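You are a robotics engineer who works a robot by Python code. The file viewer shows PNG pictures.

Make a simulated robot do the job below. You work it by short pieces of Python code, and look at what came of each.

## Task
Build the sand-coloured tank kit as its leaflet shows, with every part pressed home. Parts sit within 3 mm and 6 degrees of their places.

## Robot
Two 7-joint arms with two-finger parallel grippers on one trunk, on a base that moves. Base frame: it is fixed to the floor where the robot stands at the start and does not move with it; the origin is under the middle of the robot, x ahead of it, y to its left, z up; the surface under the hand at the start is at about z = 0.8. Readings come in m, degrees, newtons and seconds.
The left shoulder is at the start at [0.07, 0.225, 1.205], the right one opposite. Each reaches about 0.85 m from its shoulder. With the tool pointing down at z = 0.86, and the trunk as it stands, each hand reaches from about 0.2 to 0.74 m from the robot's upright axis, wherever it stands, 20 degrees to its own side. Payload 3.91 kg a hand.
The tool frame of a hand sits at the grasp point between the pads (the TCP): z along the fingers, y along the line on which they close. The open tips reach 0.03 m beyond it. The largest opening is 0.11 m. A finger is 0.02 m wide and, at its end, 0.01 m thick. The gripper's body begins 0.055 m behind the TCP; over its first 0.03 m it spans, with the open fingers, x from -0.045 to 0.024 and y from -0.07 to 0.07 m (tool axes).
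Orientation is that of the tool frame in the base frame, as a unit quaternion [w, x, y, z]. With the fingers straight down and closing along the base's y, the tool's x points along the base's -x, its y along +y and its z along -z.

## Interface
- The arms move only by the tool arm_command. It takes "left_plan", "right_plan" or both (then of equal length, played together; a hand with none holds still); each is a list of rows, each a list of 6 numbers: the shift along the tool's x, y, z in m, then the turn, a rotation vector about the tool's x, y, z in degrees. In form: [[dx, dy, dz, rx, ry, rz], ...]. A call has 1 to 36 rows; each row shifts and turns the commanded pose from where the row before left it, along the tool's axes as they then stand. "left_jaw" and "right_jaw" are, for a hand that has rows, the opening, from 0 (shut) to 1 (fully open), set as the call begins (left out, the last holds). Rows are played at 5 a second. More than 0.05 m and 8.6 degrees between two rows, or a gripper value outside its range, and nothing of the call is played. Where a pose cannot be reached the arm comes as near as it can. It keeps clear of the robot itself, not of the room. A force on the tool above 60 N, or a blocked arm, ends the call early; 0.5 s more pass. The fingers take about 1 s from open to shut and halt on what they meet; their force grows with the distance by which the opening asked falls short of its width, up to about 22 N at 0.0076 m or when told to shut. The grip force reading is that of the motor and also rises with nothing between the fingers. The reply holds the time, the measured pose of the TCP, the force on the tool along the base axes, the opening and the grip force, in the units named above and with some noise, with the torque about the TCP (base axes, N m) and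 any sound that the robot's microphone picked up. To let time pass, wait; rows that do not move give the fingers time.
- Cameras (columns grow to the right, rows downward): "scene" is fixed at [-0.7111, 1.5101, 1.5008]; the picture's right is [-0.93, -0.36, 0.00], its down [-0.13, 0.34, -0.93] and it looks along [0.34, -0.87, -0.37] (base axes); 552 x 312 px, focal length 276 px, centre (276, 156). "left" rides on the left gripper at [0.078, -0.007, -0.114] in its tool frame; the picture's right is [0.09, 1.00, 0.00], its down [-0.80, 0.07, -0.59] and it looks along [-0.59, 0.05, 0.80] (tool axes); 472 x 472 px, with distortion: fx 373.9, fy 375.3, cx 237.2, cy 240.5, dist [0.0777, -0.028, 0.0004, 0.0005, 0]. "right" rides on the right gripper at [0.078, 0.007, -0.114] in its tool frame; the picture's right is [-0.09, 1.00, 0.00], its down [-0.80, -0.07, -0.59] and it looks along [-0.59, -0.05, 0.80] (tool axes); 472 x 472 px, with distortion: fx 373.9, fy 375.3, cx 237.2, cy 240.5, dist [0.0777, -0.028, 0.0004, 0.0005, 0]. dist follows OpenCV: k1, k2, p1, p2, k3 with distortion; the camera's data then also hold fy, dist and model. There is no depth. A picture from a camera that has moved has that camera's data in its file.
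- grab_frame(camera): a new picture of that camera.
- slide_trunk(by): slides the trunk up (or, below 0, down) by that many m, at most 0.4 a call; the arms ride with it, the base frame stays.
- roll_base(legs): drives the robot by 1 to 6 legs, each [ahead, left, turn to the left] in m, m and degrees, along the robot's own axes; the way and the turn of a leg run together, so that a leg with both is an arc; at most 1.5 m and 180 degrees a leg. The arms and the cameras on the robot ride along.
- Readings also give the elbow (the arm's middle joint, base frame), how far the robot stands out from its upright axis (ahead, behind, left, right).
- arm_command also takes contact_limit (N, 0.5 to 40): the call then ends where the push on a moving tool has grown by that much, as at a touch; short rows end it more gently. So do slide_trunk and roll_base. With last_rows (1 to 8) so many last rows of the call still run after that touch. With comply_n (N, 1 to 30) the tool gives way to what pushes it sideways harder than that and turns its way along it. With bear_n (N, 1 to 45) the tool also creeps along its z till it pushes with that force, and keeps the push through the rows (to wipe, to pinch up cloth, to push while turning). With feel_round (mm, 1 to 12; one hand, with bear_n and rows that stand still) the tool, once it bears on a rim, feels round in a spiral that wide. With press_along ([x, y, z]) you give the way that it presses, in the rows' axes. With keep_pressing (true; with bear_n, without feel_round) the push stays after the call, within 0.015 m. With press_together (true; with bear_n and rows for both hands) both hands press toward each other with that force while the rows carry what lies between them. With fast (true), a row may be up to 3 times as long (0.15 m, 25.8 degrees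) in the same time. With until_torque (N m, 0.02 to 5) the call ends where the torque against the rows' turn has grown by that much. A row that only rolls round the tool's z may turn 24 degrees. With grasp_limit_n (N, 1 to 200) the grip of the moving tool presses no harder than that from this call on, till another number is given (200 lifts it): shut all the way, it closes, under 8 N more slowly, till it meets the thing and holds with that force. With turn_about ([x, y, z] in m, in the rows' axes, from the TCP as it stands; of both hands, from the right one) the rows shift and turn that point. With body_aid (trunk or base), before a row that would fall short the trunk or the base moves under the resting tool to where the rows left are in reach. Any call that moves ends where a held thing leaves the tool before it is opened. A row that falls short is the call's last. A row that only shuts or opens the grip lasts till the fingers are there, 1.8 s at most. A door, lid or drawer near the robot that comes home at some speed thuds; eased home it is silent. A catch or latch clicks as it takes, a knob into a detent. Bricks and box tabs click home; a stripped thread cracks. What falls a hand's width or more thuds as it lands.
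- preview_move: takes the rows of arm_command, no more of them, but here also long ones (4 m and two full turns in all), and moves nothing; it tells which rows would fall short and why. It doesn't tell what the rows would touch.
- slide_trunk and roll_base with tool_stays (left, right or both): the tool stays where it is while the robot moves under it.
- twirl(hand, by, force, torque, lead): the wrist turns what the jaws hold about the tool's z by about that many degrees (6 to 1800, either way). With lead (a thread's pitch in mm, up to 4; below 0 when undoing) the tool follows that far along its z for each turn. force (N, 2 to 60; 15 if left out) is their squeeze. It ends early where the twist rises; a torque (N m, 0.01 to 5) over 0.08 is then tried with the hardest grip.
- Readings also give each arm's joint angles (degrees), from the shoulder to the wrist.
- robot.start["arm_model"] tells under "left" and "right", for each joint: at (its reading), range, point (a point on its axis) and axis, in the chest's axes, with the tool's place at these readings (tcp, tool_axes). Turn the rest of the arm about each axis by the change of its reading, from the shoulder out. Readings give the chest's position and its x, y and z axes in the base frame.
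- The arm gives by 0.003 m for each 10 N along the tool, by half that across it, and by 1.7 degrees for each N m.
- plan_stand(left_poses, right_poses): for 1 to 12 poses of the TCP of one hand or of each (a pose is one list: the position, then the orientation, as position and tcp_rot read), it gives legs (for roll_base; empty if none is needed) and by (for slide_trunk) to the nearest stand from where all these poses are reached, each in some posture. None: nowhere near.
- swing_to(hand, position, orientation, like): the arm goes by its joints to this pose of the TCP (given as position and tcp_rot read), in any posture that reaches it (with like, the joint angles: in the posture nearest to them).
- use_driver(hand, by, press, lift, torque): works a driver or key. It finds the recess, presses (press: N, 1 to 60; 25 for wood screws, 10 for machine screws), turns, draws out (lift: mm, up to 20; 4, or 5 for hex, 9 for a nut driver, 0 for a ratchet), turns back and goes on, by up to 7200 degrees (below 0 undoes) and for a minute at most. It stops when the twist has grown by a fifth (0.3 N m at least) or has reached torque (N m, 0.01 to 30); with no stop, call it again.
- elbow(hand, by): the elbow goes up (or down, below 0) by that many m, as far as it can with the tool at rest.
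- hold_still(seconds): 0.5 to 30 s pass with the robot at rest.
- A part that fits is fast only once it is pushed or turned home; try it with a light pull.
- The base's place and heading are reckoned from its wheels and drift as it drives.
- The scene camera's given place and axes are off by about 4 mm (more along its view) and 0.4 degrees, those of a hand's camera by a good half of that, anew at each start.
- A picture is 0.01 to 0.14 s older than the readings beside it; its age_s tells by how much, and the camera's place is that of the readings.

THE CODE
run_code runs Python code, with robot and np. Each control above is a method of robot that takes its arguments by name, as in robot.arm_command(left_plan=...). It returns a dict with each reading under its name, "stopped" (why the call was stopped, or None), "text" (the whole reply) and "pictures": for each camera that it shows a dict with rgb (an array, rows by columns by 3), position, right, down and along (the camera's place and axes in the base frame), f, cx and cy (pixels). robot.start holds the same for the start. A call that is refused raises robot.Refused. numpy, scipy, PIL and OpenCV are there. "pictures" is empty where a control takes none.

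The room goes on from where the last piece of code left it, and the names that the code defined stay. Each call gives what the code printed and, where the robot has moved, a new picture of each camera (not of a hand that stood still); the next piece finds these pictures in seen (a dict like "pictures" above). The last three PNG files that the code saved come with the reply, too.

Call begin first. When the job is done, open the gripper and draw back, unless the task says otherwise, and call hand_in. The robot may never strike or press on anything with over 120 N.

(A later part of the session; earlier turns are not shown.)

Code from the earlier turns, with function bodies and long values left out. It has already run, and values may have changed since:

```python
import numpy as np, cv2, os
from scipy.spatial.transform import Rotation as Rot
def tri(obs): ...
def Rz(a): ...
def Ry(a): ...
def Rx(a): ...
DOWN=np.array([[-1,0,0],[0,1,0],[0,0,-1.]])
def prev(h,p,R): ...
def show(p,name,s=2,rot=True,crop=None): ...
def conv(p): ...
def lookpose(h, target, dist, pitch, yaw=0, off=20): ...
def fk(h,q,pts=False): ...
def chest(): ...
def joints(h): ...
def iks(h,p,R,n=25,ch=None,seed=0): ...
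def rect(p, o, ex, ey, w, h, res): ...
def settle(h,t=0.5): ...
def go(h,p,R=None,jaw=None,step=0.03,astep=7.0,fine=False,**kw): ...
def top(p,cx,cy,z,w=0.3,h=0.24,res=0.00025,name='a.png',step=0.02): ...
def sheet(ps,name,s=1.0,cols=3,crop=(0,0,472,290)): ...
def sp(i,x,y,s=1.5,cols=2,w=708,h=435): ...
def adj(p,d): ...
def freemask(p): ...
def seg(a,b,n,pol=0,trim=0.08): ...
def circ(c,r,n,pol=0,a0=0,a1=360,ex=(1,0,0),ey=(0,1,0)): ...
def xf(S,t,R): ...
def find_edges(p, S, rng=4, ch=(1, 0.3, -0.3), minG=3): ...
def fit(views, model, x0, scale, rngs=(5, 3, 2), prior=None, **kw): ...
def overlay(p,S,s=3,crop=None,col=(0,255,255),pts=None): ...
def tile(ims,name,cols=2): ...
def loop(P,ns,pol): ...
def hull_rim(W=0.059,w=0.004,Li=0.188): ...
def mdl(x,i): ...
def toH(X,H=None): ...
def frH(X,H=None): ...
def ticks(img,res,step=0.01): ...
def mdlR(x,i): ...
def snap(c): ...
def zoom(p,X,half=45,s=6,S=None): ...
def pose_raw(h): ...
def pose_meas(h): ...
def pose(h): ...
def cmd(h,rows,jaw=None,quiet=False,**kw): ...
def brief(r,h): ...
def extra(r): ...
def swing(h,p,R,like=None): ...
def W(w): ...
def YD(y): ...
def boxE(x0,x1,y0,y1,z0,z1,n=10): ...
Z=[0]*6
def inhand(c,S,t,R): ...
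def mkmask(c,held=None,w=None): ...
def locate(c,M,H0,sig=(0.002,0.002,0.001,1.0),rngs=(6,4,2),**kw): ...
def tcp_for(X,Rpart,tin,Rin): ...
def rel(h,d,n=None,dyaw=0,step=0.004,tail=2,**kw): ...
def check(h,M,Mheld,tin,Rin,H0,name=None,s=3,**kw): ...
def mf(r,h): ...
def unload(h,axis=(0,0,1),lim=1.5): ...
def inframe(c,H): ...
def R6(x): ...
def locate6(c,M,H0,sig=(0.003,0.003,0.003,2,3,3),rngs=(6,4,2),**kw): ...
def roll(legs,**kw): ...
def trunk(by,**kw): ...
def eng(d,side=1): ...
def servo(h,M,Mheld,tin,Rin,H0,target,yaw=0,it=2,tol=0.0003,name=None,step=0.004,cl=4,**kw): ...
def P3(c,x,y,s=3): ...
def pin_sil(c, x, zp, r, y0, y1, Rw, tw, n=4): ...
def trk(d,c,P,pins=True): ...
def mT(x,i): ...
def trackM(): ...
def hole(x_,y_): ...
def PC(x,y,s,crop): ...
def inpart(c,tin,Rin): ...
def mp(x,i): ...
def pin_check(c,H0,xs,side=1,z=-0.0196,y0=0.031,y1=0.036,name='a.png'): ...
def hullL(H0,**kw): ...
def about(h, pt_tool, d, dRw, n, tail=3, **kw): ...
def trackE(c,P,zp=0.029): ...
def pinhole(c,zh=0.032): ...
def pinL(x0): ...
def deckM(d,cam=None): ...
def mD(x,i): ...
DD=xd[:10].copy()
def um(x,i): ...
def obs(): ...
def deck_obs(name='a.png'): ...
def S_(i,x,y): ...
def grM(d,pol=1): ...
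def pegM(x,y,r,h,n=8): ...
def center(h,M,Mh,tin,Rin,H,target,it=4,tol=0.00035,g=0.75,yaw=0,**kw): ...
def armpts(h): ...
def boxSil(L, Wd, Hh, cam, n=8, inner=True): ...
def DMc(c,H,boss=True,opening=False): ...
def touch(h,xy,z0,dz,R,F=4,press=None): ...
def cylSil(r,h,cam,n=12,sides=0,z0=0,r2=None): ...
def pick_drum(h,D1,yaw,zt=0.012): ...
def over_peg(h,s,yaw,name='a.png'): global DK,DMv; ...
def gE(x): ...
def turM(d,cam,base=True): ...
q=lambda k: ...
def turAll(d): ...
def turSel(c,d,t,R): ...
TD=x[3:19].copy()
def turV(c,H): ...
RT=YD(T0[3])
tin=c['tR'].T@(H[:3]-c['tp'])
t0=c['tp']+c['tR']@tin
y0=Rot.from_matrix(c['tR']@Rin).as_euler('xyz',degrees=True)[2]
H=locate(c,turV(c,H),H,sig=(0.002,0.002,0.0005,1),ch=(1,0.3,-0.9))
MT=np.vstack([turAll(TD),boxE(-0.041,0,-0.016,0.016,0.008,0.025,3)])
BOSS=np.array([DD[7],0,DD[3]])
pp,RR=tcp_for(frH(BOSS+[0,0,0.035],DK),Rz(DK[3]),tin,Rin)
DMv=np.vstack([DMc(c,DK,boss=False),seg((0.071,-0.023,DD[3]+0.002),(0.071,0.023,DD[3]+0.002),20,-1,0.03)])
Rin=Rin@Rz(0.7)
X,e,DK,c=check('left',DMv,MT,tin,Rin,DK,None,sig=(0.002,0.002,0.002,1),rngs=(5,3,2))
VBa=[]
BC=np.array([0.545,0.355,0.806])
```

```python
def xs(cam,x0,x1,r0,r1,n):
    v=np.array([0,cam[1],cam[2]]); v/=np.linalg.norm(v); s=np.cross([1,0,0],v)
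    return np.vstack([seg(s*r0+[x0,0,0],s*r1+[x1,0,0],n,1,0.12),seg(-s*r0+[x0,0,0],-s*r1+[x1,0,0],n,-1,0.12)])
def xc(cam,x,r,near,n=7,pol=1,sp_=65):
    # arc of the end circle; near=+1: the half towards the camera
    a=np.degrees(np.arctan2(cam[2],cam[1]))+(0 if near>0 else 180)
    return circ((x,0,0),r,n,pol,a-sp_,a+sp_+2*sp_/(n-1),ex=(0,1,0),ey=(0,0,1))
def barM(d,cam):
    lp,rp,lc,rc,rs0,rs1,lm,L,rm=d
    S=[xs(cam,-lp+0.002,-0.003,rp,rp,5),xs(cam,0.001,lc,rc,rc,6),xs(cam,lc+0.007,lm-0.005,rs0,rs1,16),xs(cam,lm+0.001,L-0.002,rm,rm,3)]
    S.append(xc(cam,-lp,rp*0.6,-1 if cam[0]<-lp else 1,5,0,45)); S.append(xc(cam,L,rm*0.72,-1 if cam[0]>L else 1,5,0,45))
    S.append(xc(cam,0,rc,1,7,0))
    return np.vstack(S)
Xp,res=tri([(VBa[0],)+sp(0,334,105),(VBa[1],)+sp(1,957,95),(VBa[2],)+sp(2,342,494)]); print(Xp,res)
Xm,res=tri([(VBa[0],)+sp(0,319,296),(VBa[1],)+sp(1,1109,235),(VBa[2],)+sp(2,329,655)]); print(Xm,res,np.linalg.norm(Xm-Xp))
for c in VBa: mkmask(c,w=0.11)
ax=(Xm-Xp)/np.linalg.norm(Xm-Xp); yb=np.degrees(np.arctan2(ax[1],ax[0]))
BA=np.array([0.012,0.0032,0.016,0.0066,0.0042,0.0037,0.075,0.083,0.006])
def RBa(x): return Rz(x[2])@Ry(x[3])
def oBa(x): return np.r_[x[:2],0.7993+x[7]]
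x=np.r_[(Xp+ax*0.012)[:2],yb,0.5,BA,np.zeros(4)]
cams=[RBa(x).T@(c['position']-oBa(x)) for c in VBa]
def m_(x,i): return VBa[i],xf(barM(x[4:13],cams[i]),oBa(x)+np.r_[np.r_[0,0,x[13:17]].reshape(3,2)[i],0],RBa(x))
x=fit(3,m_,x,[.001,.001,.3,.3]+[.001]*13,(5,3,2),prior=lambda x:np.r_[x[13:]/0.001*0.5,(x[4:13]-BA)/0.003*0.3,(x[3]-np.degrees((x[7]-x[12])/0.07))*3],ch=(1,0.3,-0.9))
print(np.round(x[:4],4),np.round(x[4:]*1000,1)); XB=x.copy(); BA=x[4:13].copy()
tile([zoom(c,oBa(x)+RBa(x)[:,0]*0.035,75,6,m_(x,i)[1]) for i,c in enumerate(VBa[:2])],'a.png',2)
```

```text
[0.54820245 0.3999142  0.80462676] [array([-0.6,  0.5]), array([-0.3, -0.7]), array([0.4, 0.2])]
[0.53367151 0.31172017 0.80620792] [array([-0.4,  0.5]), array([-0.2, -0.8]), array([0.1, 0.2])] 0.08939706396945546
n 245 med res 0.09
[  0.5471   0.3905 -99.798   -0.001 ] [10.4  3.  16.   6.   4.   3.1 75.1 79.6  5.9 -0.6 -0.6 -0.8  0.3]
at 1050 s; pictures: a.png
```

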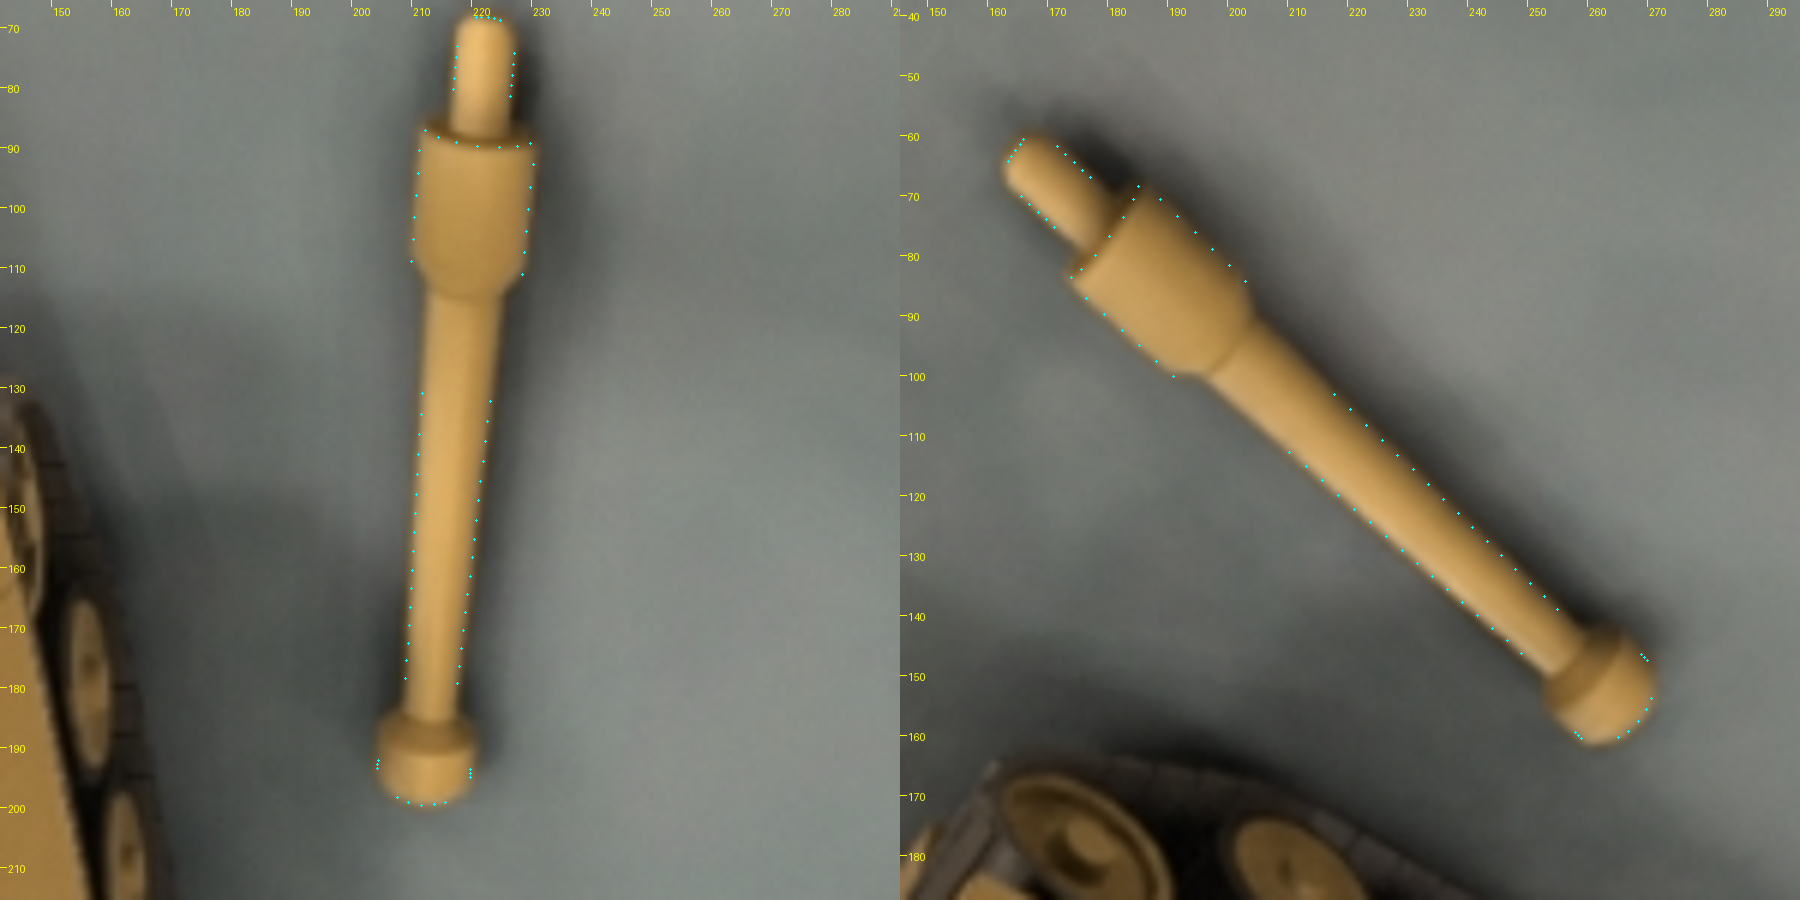

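```python
BO=np.array([0.5467,0.3905,0.8053,-99.8])
Rg=Rz(BO[3])@Ry(-15)@DOWN
tip=frH((0.008,0,-0.0018),BO); pg=tip-Rg[:,2]*0.03; print(pg)
r=go('left',pg+[0,0.008,0.07],Rg,jaw=W(0.024),step=0.015,contact_limit=6)
r=go('left',pg+[0,0.0,0.02],Rg,step=0.006,contact_limit=4,fine=True)
c=snap('left'); mkmask(c); M=barM(BA,inframe(c,BO)['position']); H=locate(c,M,BO,sig=(0.003,0.003,0.0005,1),ch=(1,0.3,-0.9))
d=np.array([0.008,0,-0.0018])-toH(c['tp']+c['tR'][:,2]*0.03,H); print(np.round(d*1000,2))
overlay(c,xf(M,H[:3],Rz(H[3])),3).save('a.png')
```

```text
[0.54665993 0.39026801 0.83247777]
L t 1052.4 p [0.5492 0.3981 0.9046] e [ -0.2 -15.1 -99.5] F [ 0.8 -0.3 -0.6] M [-0.   -0.06 -0.01] w 0.0243 gf 0.0 stop None
L t 1056.8 p [0.5451 0.3908 0.8513] e [ -0.5 -14.8 -99.6] F [-0.3 -0.2  0.3] M [ 0.    0.04 -0.02] w 0.0243 gf 0.1 stop None
n 80 med res 0.1
located [  0.546    0.3927   0.8056 -99.8465]
[ -1.38   1.24 -17.89]
at 1057 s; pictures: scene, left, a.png
```

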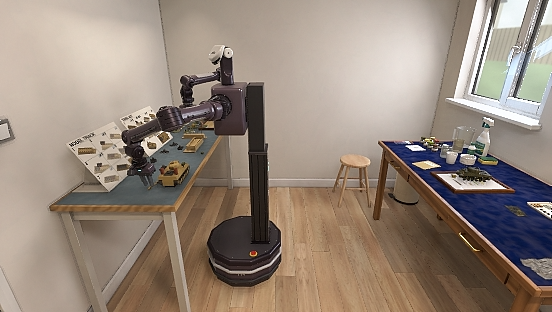

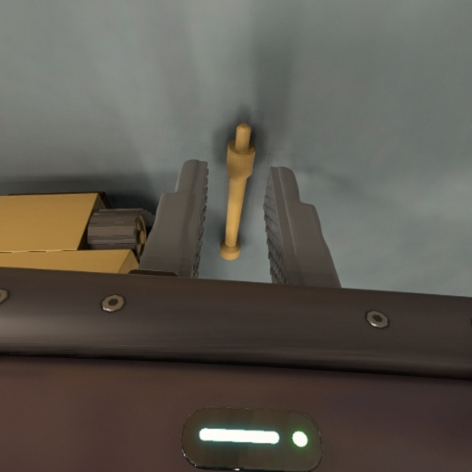

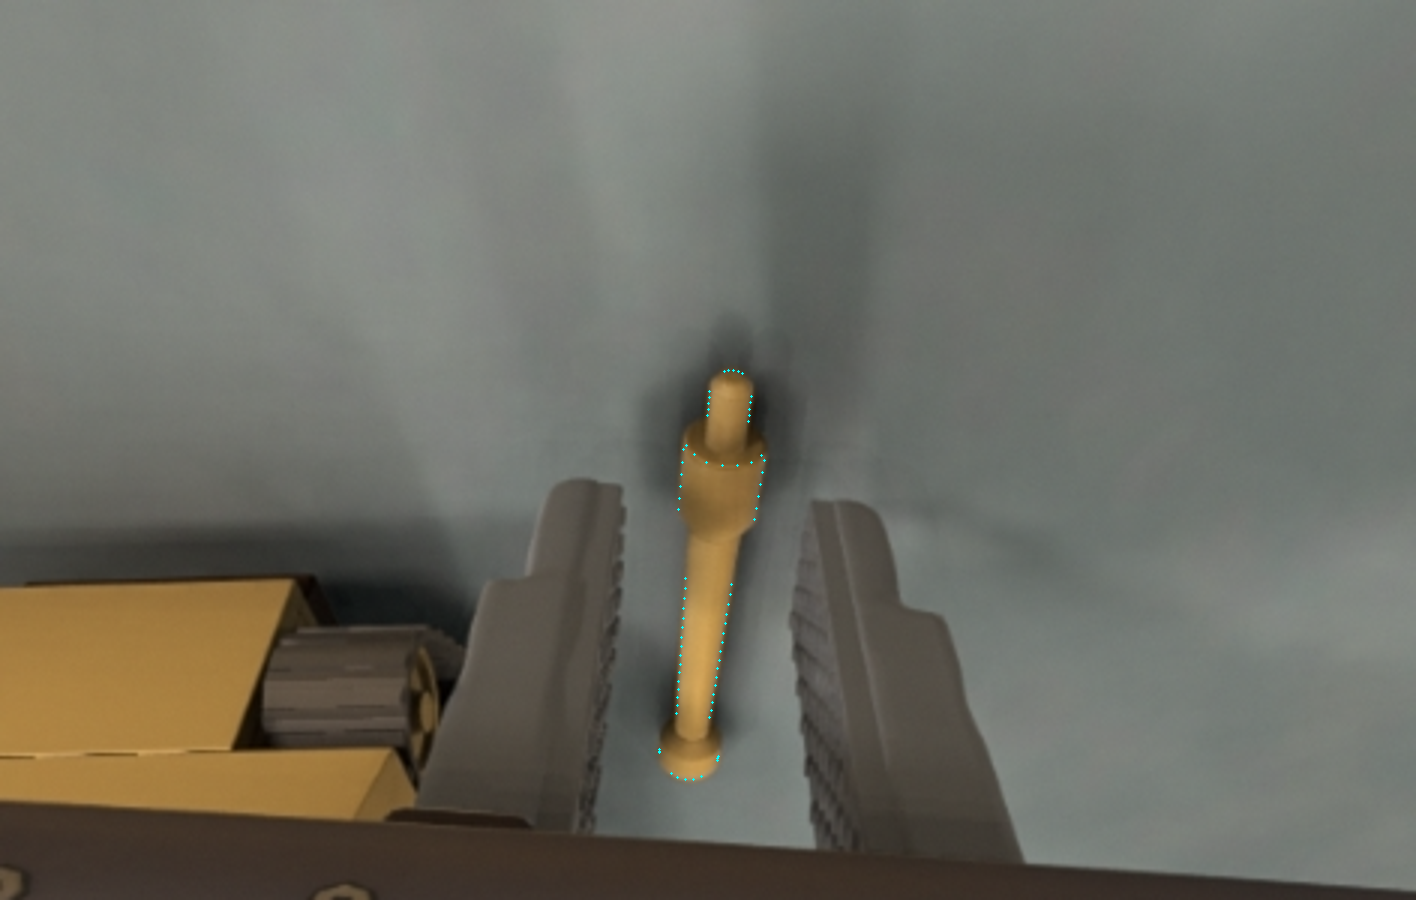

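```python
dd=Rz(H[3])@d
r=rel('left',(dd[0],dd[1],-0.004),step=0.003,contact_limit=3)
r=rel('left',(0,0,0.8325-pose('left')[0][2]),step=0.002,contact_limit=3)
r=cmd('left',[Z]*7,jaw=0)
zg=pose('left')[0][2]
r=rel('left',(0,0,0.012),step=0.003,contact_limit=4)
c=snap('left'); overlay(c,None,3).save('a.png')
r=go('left',np.array([0.615,0.39,zg+0.015]),Rz(-90.5)@Ry(-15)@DOWN,step=0.01,contact_limit=4)
r=go('left',np.array([0.615,0.335,zg+0.012]),Rz(-90.5)@Ry(-15)@DOWN,step=0.01,contact_limit=4)
```

```text
L t 1057.8 p [0.5469 0.3918 0.8476] e [ -0.5 -14.8 -99.6] F [ 0.1 -0.9  0.3] M [0.   0.01 0.01] w 0.0243 gf 0.1 stop None
L t 1060.0 p [0.549  0.3894 0.8327] e [ -0.5 -14.8 -99.6] F [0.1 0.3 0.2] M [-0.04 -0.01  0.03] w 0.0243 gf 0.1 stop None
L t 1062.0 p [0.549  0.3895 0.8327] e [ -0.5 -14.8 -99.6] F [ 0.3 -1.5  1.2] M [-0.01  0.01 -0.01] w 0.0108 gf 22.3 stop None
L t 1063.6 p [0.5488 0.3925 0.8448] e [ -0.6 -14.8 -99.5] F [-1.  -0.1 -0.1] M [-0.03  0.   -0.01] w 0.0108 gf 22.3 stop None
L t 1066.8 p [0.6146 0.3893 0.8477] e [  0.2 -14.9 -90.7] F [-0.1  0.  -0.1] M [-0.01  0.    0.02] w 0.0108 gf 22.2 stop None
L t 1069.6 p [0.6148 0.3341 0.8449] e [  0.1 -15.  -90.4] F [ 0.5  0.2 -0.1] M [-0.02 -0.05 -0.01] w 0.0108 gf 21.7 stop None
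at 1070 s; pictures: scene, left, a.png
```

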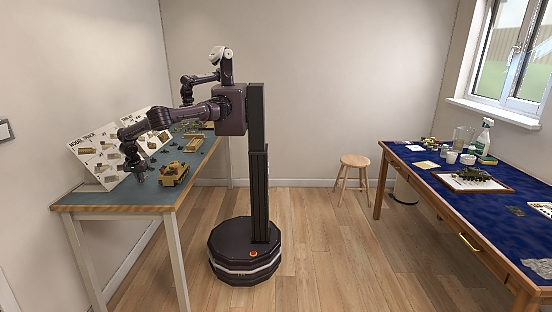

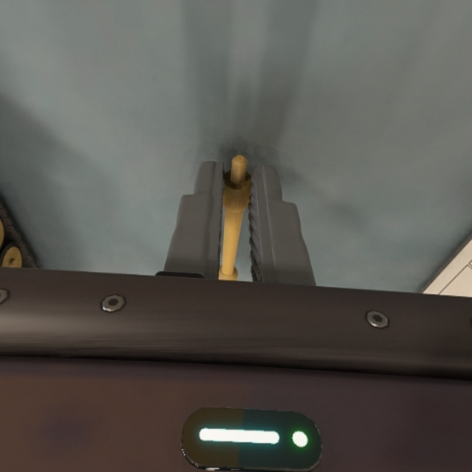

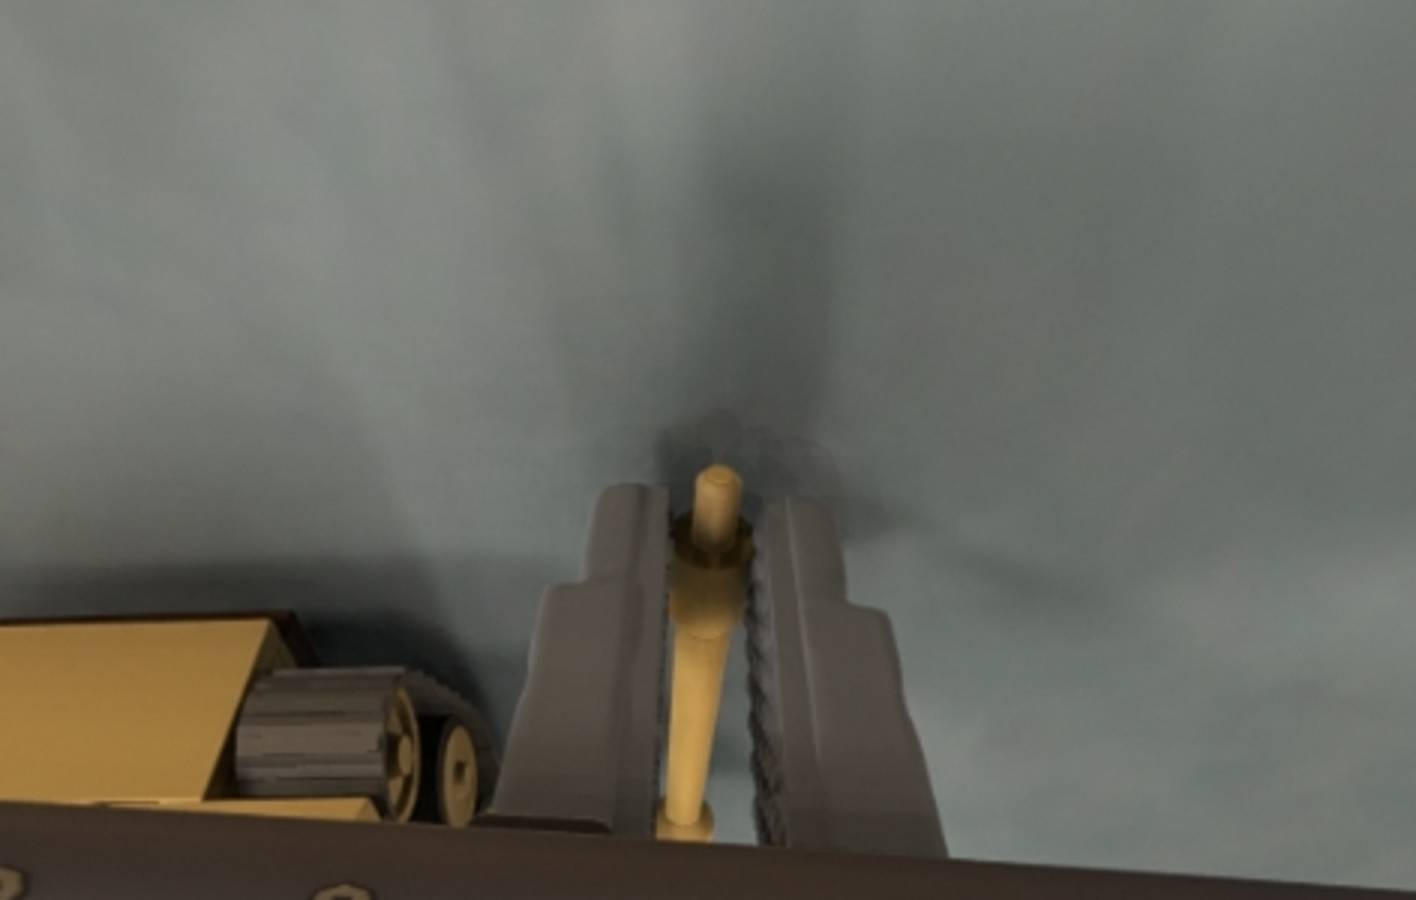

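```python
r=rel('left',(0,0,-0.009),step=0.002,contact_limit=3)
r=rel('left',(0,0,-0.005),step=0.0007,contact_limit=2.5)
r=cmd('left',[Z]*6,jaw=W(0.018))
c0=snap('left')
r=cmd('left',[Z]*4,jaw=W(0.03))
r=rel('left',(0,0,0.05),step=0.006,contact_limit=5)
c1=snap('left'); robot.hold_still(seconds=2); c2=snap('left')
sheet([c0,c1,c2],'a.png',1.5,2)
```

```text
L t 1071.2 p [0.6145 0.3343 0.8358] e [  0.2 -15.  -90.3] F [ 0.5 -0.1  0.1] M [-0.02  0.01 -0.01] w 0.0108 gf 22.5 stop None
L t 1073.6 p [0.6139 0.3345 0.8324] e [  0.1 -15.1 -90.3] F [ 0.2 -0.7  0.1] M [ 0.01 -0.    0.02] w 0.0108 gf 22.1 stop stopped in row 10 (left hand): the force on the tool changed by as much as was asked; the commanded pose now lies on the row's line, as far along as the tool got
   > stopped in row 10 (left hand): the force on the tool changed by as much as was asked; the commanded pose now lies on the row's line, as far along as the tool got
L t 1075.8 p [0.614  0.3346 0.8324] e [  0.1 -15.1 -90.3] F [-0.1  0.9  0.2] M [-0.    0.02 -0.03] w 0.0182 gf 0.1 stop None
L t 1077.2 p [0.6143 0.3347 0.8319] e [  0.1 -15.1 -90.3] F [2.2 0.4 1. ] M [0.04 0.01 0.02] w 0.0299 gf 0.1 stop None
L t 1079.8 p [0.6143 0.3345 0.8819] e [  0.  -15.1 -90.3] F [ 0.9  0.1 -0.3] M [-0.02  0.04  0.03] w 0.0301 gf 0.0 stop None
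at 1082 s; pictures: scene, left, a.png
```

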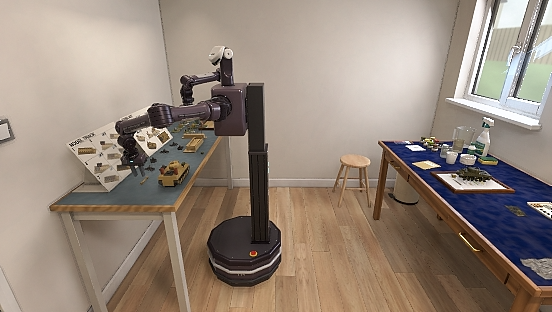

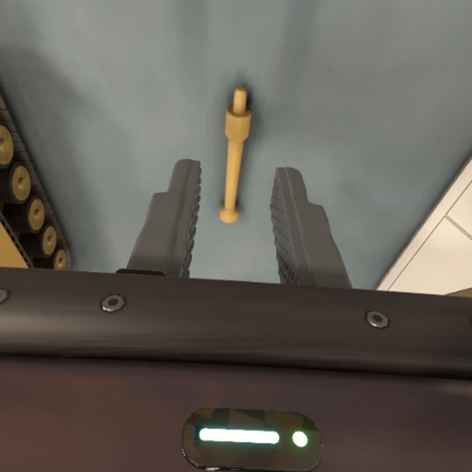

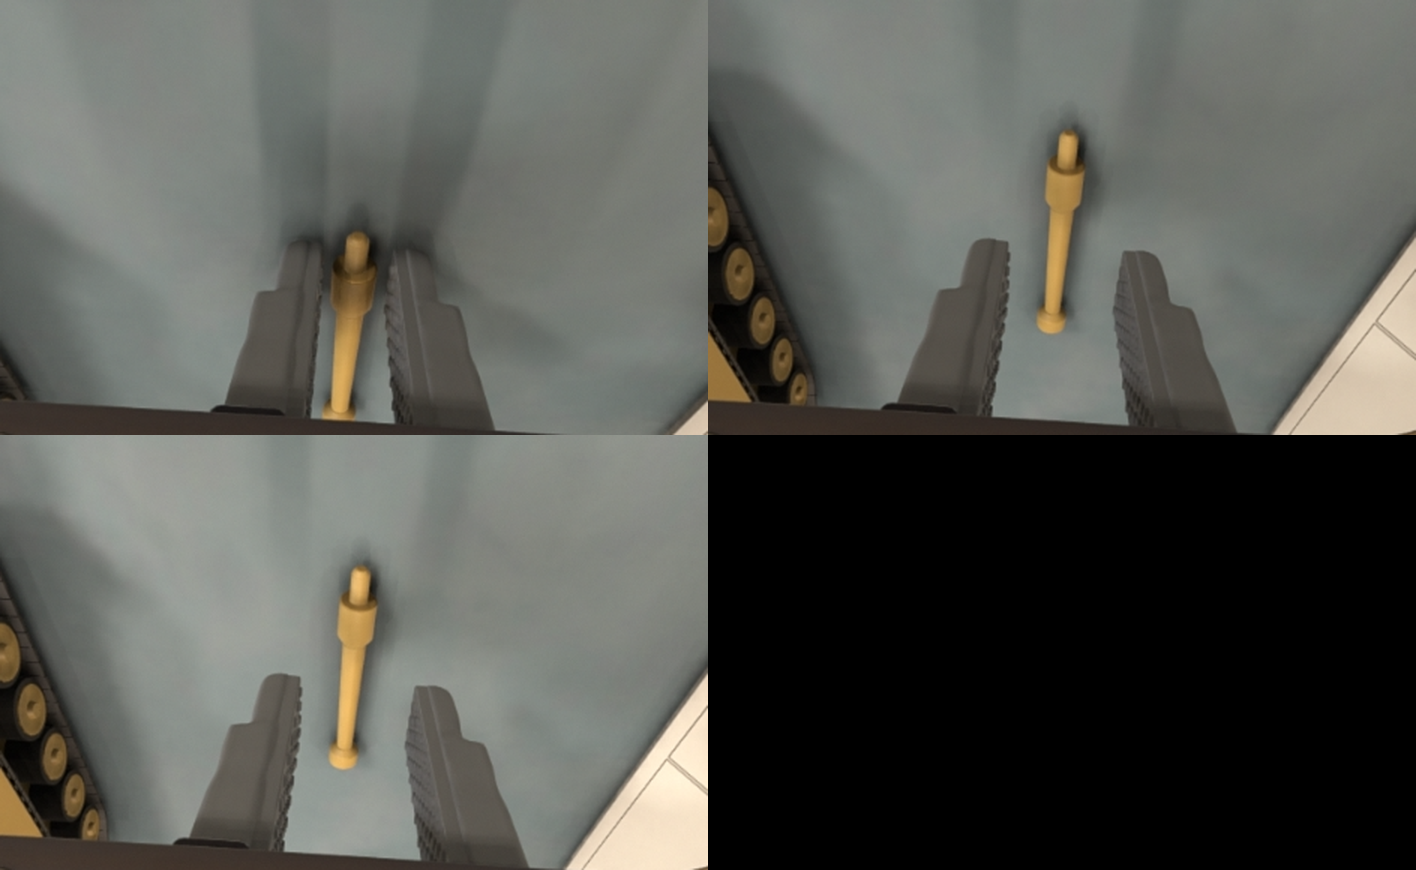

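```python
r=go('left',np.array([0.60,0.40,1.0]),YD(-90),jaw=1)
r=go('left',np.array([0.52,0.50,1.02]),YD(-90))
r=roll([[-0.06,0.06,0]])
HC=np.array([0.40,-0.13,0.806]); VH=[]
for tgt,yaw,pitch,dist,off in [(HC,90,0,0.22,20),(HC,170,35,0.20,22),(HC,90,45,0.19,24)]:
    p,R=lookpose('right',tgt,dist,pitch,yaw,off=off)
    print(np.round(p,3))
    r=go('right',np.r_[p[:2],max(p[2],0.96)],R,jaw=W(0.08))
    if p[2]<0.96: r=go('right',np.r_[p[:2],max(p[2],0.875)],R,contact_limit=6)
    VH.append(snap('right'))
print(joints('right'))
sheet(VH,'a.png',1.5,2)
```

```text
L t 1083.6 p [0.5989 0.4005 0.9997] e [  0.3  -0.1 -89.9] F [-0.   0.2 -0.7] M [-0.02 -0.   -0.02] w 0.11 gf 0.0 stop None
L t 1085.1 p [0.5386 0.4828 1.0159] e [ -0.1  -0.2 -89.9] F [-0.  -0.4 -0.2] M [0.   0.03 0.01] w 0.11 gf 0.1 stop None
   > left hand out of reach, approached as far as the arm can: row 5 (row 5: joint 3, 5 at its end (1 is at the shoulder); short by 0.026 m and 0.0 degrees)
base [0.043 0.127 0.   ] -0.3999999999999986 None
[ 0.407 -0.127  0.899]
R t 1087.9 p [ 0.4067 -0.1276  0.9595] e [-0.1  0.1 89.9] F [ 0.9 -0.1 -0.2] M [ 0.01  0.01 -0.04] w 0.0797 gf 0.0 stop None
R t 1090.9 p [ 0.4074 -0.1293  0.9001] e [-0.   0.1 89.9] F [-0.   0.4  0.1] M [ 0.02 -0.02  0.01] w 0.0797 gf 0.0 stop None
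[ 0.439 -0.13   0.866]
R t 1094.3 p [ 0.4401 -0.1291  0.9603] e [ -0.3 -35.1 170.4] F [-0.8  0.4 -0.3] M [-0.01 -0.02  0.  ] w 0.0797 gf 0.0 stop None
R t 1098.4 p [ 0.4384 -0.1297  0.8723] e [ -0.3 -35.1 170.4] F [ 0.3 -0.4 -0.3] M [-0.03  0.   -0.01] w 0.0797 gf 0.1 stop None
[ 0.407 -0.172  0.849]
R t 1102.0 p [ 0.4063 -0.1712  0.9605] e [ -0.2 -45.1  89.8] F [ 0.   0.4 -0.1] M [-0.03  0.    0.02] w 0.0797 gf 0.2 stop None
R t 1106.0 p [ 0.4089 -0.1712  0.8741] e [  0.  -44.6  89.8] F [-0.8 -0.3  0. ] M [-0.01  0.01  0.02] w 0.0797 gf 0.0 stop None
[ 103.2   87.3 -127.9  107.9  -50.1   35.2   22.7]
at 1106 s; pictures: scene, right, left, a.png
```

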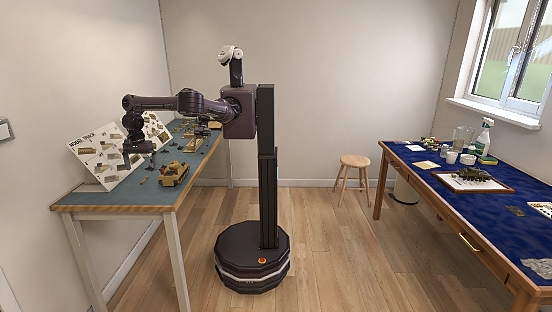

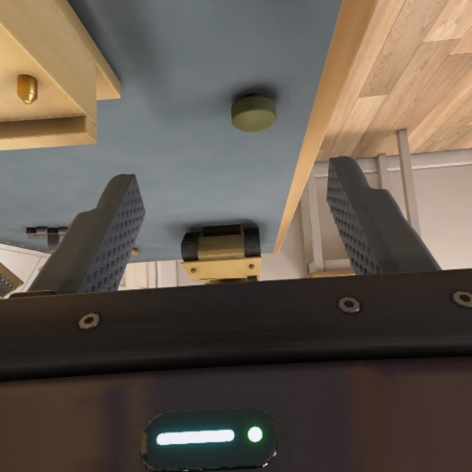

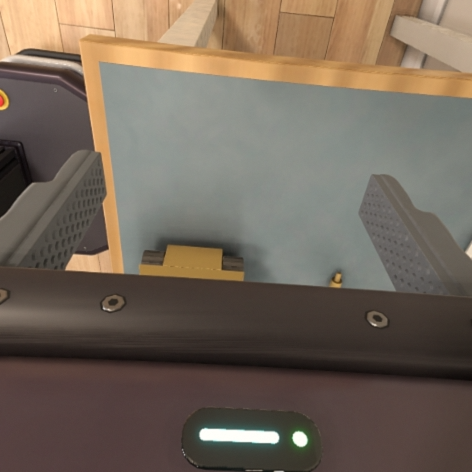

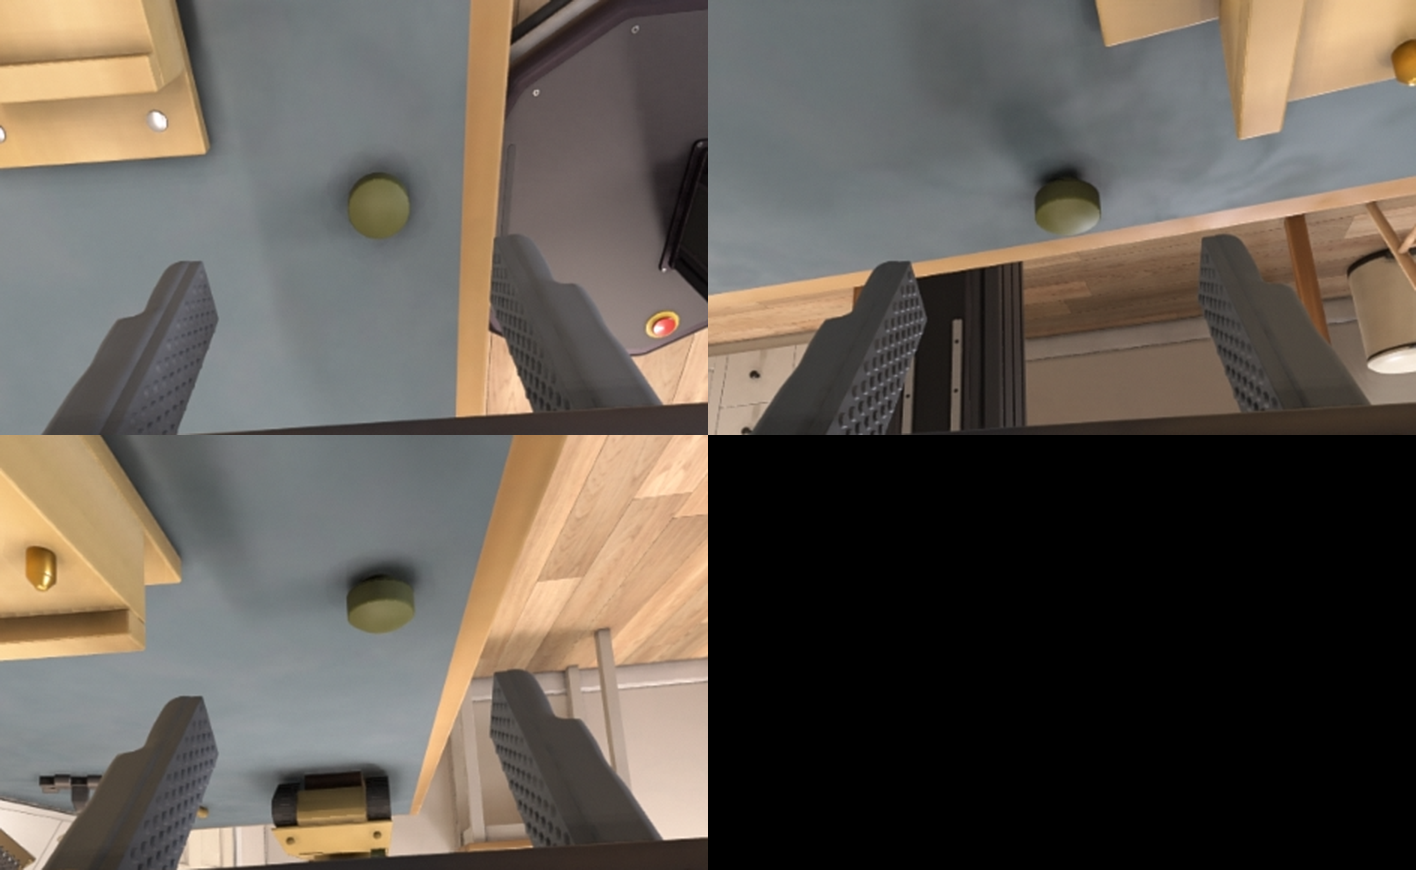

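```python
r=go('right',np.array([0.405,-0.15,0.93]),Rz(90)@Ry(-25)@DOWN,step=0.012)
X,res=tri([(VH[0],)+sp(0,379,208),(VH[1],)+sp(1,1068,215),(VH[2],)+sp(2,381,616)]); print(X,res)
for c in VH: mkmask(c,w=0.08)
def hatM(d,cam):
    r_,z0,z1=d; a=np.degrees(np.arctan2(cam[1],cam[0])); steep=cam[2]/np.linalg.norm(cam[:2])>1
    S=[circ((0,0,z0),r_,12,1,a-85,a+99)]
    if steep: S.append(circ((0,0,z1),r_,16,1,a+90,a+282))
    else: S+= [circ((0,0,z1),r_,3,1,a+90,a+135),circ((0,0,z1),r_,3,1,a+240,a+285),circ((0,0,z1),r_,8,0,a-60,a+77)]
    return np.vstack(S)
H0=np.r_[X[:2],0.7993,0]; cams=[inframe(c,H0)['position'] for c in VH]
def m_(x,i): return VH[i],xf(hatM(x[2:5],cams[i]),np.r_[x[:2]+np.r_[0,0,x[5:9]].reshape(3,2)[i],0.7993],np.eye(3))
x=fit(3,m_,np.r_[X[:2],0.011,0.005,0.012,np.zeros(4)],[.001]*9,(6,4,2),prior=lambda x:x[5:]/0.001*0.6,ch=(0.6,0.6,-1.4),minG=2)
print(np.round(x,4)); HD=x[2:5].copy(); HH=np.r_[x[:2],0.7993,0]
PL=lambda i:xf(circ((0,0,0),0.0068,16),np.r_[x[:2]+np.r_[0,0,x[5:9]].reshape(3,2)[i],0.7993],np.eye(3))
tile([zoom(c,HH[:3]+[0,0,0.007],33,10,np.vstack([m_(x,i)[1],PL(i)])) for i,c in enumerate(VH)],'a.png',2)
```

```text
R t 1107.7 p [ 0.4047 -0.1501  0.9307] e [ -0.1 -25.1  90.1] F [-0.4  0.8 -0.9] M [0.02 0.02 0.01] w 0.0797 gf 0.1 stop None
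[ 0.39803065 -0.12619694  0.81064615] [array([-0.1,  1.1]), array([ 1. , -0.7]), array([0.3, 0. ])]
n 82 med res 0.18
[ 0.3981 -0.1262  0.0116  0.0046  0.0109 -0.0012  0.001   0.0001 -0.0004]
at 1108 s; pictures: scene, right, a.png
```

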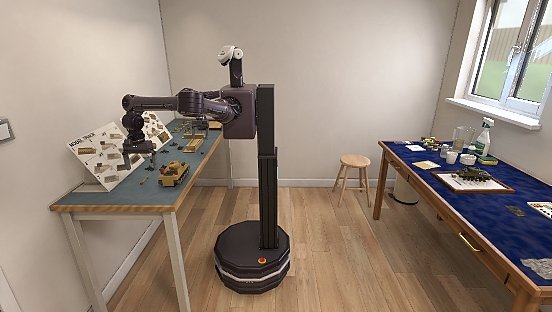

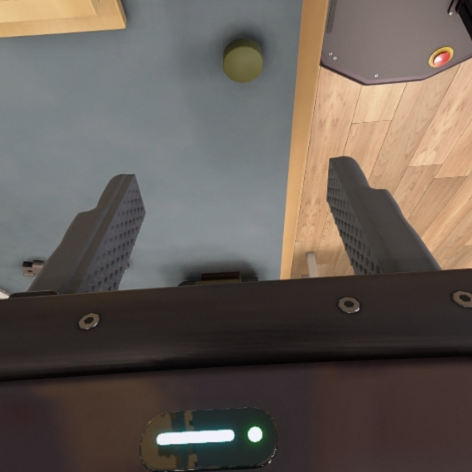

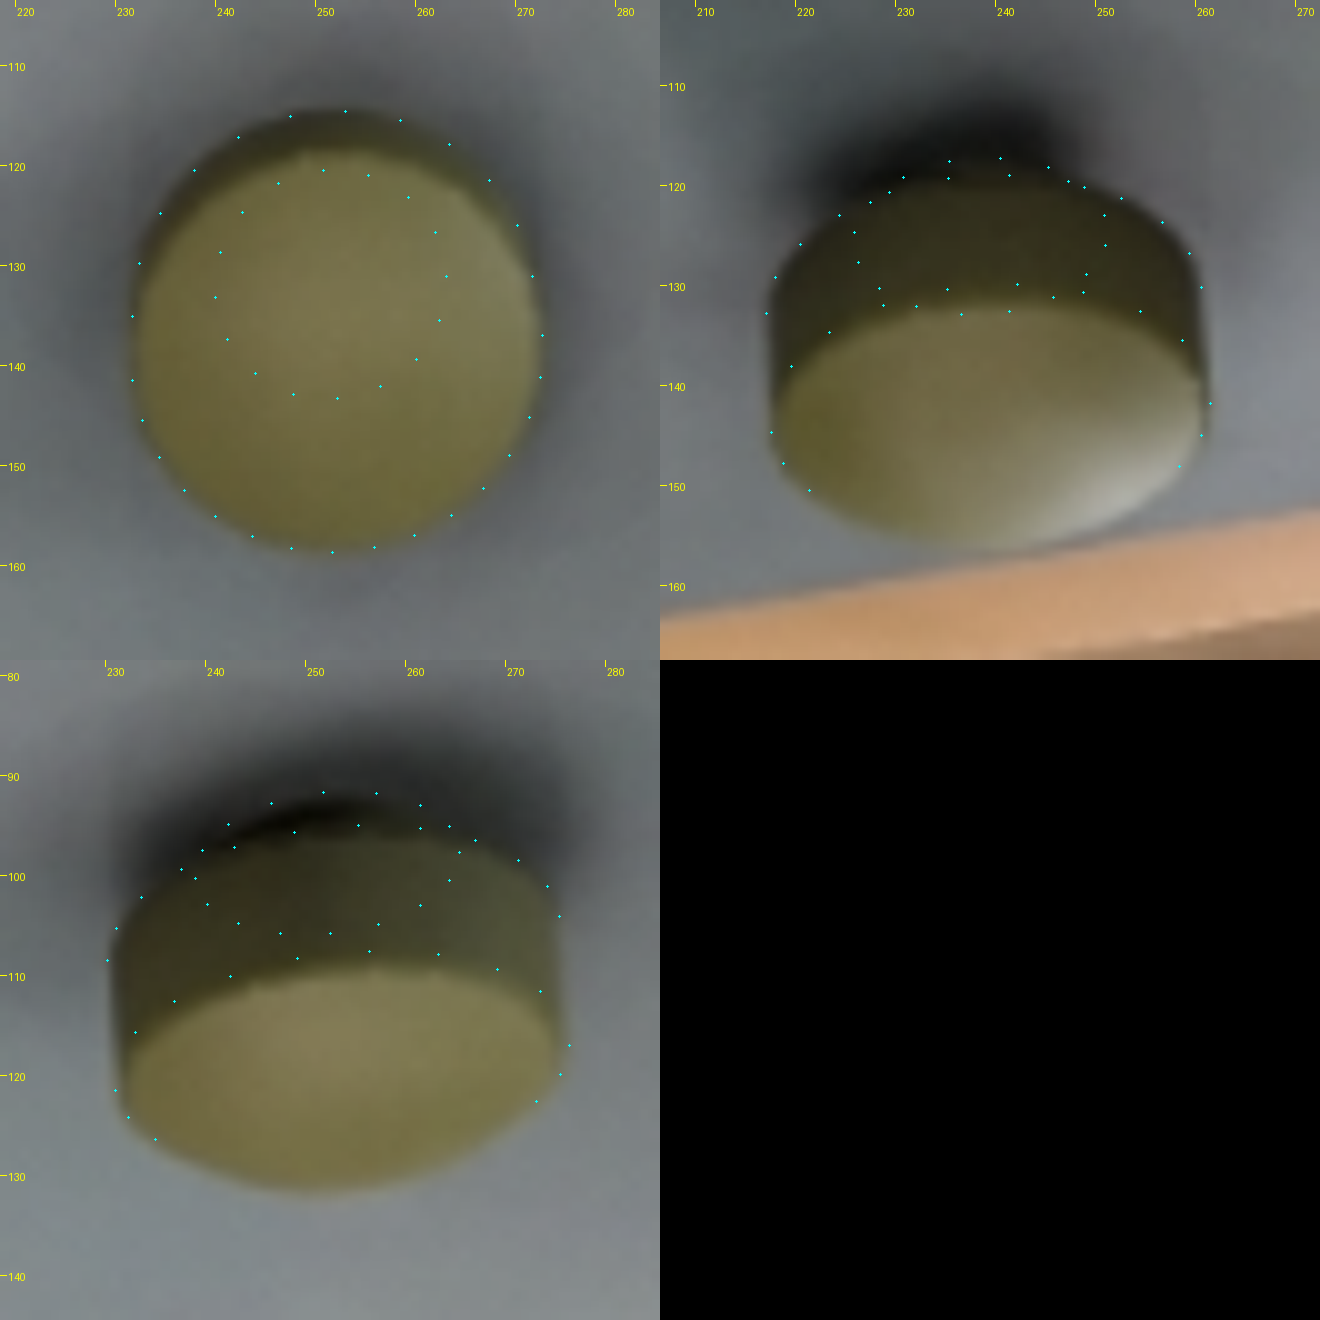

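```python
h='right'; kw=dict(ch=(0.6,0.6,-1.4),minG=2)
r=go(h,np.r_[HH[:2],0.89],YD(90),jaw=W(0.038),step=0.015)
r=go(h,np.r_[HH[:2],0.856],YD(90),step=0.008,contact_limit=5,fine=True)
c=snap(h); mkmask(c); D=locate(c,hatM(HD,inframe(c,HH)['position']),HH,sig=(0.003,0.003,0.0005,0.01),rngs=(8,5,2),**kw)
d=D[:3]-c['tp']; print('off',np.round(d*1000,2))
r=rel(h,(d[0],d[1],-0.004),step=0.003,contact_limit=4)
r=rel(h,(0,0,0.8338-pose(h)[0][2]),step=0.003,contact_limit=4)
c=snap(h); mkmask(c); D=locate(c,hatM(HD,inframe(c,D)['position']),D,sig=(0.003,0.003,0.0005,0.01),**kw)
d=D[:3]-c['tp']; print('off',np.round(d*1000,2))
if np.linalg.norm(d[:2])>0.0006: r=rel(h,(d[0]*.9,d[1]*.9,0),step=0.002,contact_limit=3,tail=3)
r=cmd(h,[Z]*7,jaw=0)
c=snap(h); mkmask(c); M=hatM(HD,inframe(c,D)['position']); D=locate(c,M,np.r_[D[:2],c['tp'][2]-(pose(h)[0][2]-0.7993),0],sig=(0.003,0.003,0.0002,0.01),**kw)
tin=c['tR'].T@(D[:3]-c['tp']); Rin=c['tR'].T@Rz(-90); print('tin',np.round(tin*1000,2))
zoom(c,D[:3]+[0,0,0.007],60,7,xf(M,D[:3],np.eye(3))).save('a.png')
```

```text
R t 1109.1 p [ 0.3975 -0.1258  0.8923] e [ 0.1 -0.1 90.2] F [ 0.1 -0.3 -0.4] M [-0.01 -0.01 -0.02] w 0.0375 gf 0.1 stop None
R t 1111.9 p [ 0.3982 -0.1262  0.8558] e [-0.  -0.  89.9] F [-0.   0.4 -0.3] M [ 0.03 -0.03  0.03] w 0.0375 gf 0.1 stop None
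n 32 med res 0.06
located [ 0.3984 -0.1245  0.7991 -0.    ]
off [ -1.     0.69 -56.34]
R t 1112.9 p [ 0.3967 -0.1254  0.852 ] e [ 0.  -0.  89.9] F [-0.7 -0.9  0.2] M [ 0.   -0.02 -0.01] w 0.0375 gf 0.1 stop None
R t 1114.9 p [ 0.3966 -0.1252  0.8339] e [-0.  -0.  89.9] F [-0.2  0.4 -0.2] M [0.01 0.01 0.  ] w 0.0375 gf 0.1 stop None
n 32 med res 0.1
located [ 0.398  -0.1244  0.7985 -0.    ]
off [  0.96  -0.25 -34.77]
R t 1115.9 p [ 0.3973 -0.1257  0.8338] e [ 0.  -0.  89.9] F [-0.  -0.6  0.1] M [ 0.    0.   -0.02] w 0.0375 gf 0.1 stop None
R t 1118.1 p [ 0.3972 -0.1258  0.834 ] e [ 0.   0.  89.9] F [-0.8  0.2 -0.1] M [-0.03 -0.01  0.  ] w 0.0218 gf 21.7 stop None
n 19 med res 0.04
located [ 0.3985 -0.1257  0.8     0.    ]
tin [ 0.36 -0.3  34.63]
at 1118 s; pictures: scene, right, a.png
```

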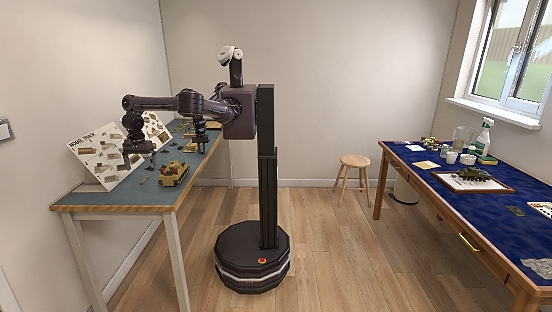

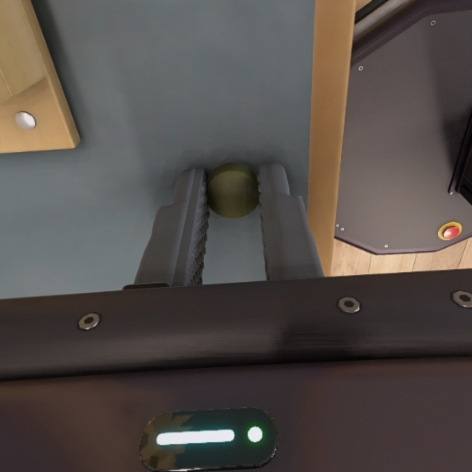

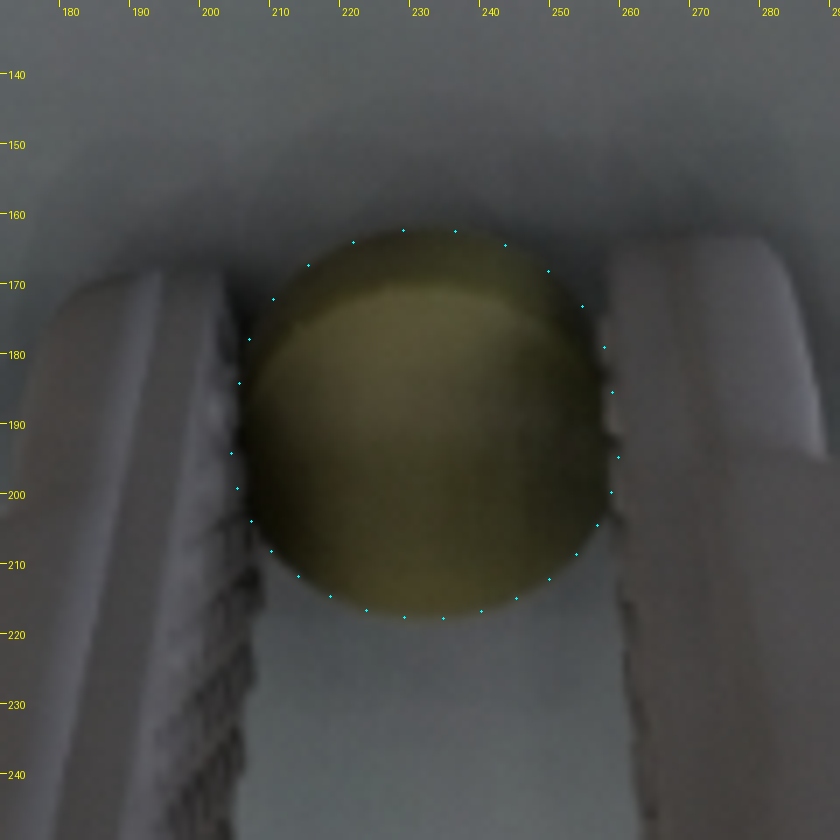

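```python
r=rel(h,(0,0,0.06),step=0.01,contact_limit=8)
r=go(h,np.array([0.43,-0.05,1.0]),YD(90))
r=roll([[0,0.11,0]])
CUP=np.array([DD[7]+TD[6],TD[7],DD[3]+TD[8]]); print(CUP)
DK=np.array([0.449,0.376,0.8478,-90.5])
MH=np.vstack([circ((0,0,z_),0.012,16) for z_ in (0.004,0.012)])
pp,RR=tcp_for(frH(CUP+[0,0,0.042],DK),Rz(DK[3]),tin,Rin)
r=go(h,np.r_[pp[:2],1.0],RR,step=0.02)
r=go(h,pp,RR,step=0.008,contact_limit=5)
c=snap(h); DMv=DMc(c,DK,boss=False)
TM=xf(turAll(TD)[288:324],np.array([DD[7],0,DD[3]]),np.eye(3))
X,e,DK,c=check(h,np.vstack([DMv,TM[:20]]),MH,tin,Rin,DK,None,sig=(0.005,0.005,0.001,1),rngs=(10,6,3,2))
overlay(c,xf(np.vstack([DMv,TM]),DK[:3],Rz(DK[3])),3).save('a.png')
```

```text
R t 1121.3 p [ 0.3976 -0.1261  0.8935] e [ 0.1  0.  89.9] F [ 0.5  0.7 -0.6] M [ 0.    0.03 -0.01] w 0.0218 gf 22.0 stop None
R t 1122.9 p [ 0.429  -0.0485  1.001 ] e [ 0.  -0.1 89.9] F [ 1.3 -0.5  0.6] M [-0.   -0.01 -0.03] w 0.0218 gf 21.6 stop None
base [0.044 0.237 0.   ] -0.5 None
[0.10685454 0.00705957 0.0576736 ]
R t 1127.6 p [0.454  0.2682 1.0019] e [ 0.1 -0.4 89.3] F [0.4 0.8 0.1] M [-0.    0.02  0.  ] w 0.0218 gf 22.1 stop None
R t 1129.5 p [0.4549 0.2694 0.9818] e [ 0.1  0.2 89.4] F [-0.6  0.   0.4] M [-0.02 -0.02 -0.01] w 0.0218 gf 21.5 stop None
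n 110 med res 0.34
located [  0.45     0.3728   0.8493 -90.5902]
part in frame [103.77   6.84  97.41] [-0.1  -0.31  0.01]
at 1130 s; pictures: scene, right, left, a.png
```

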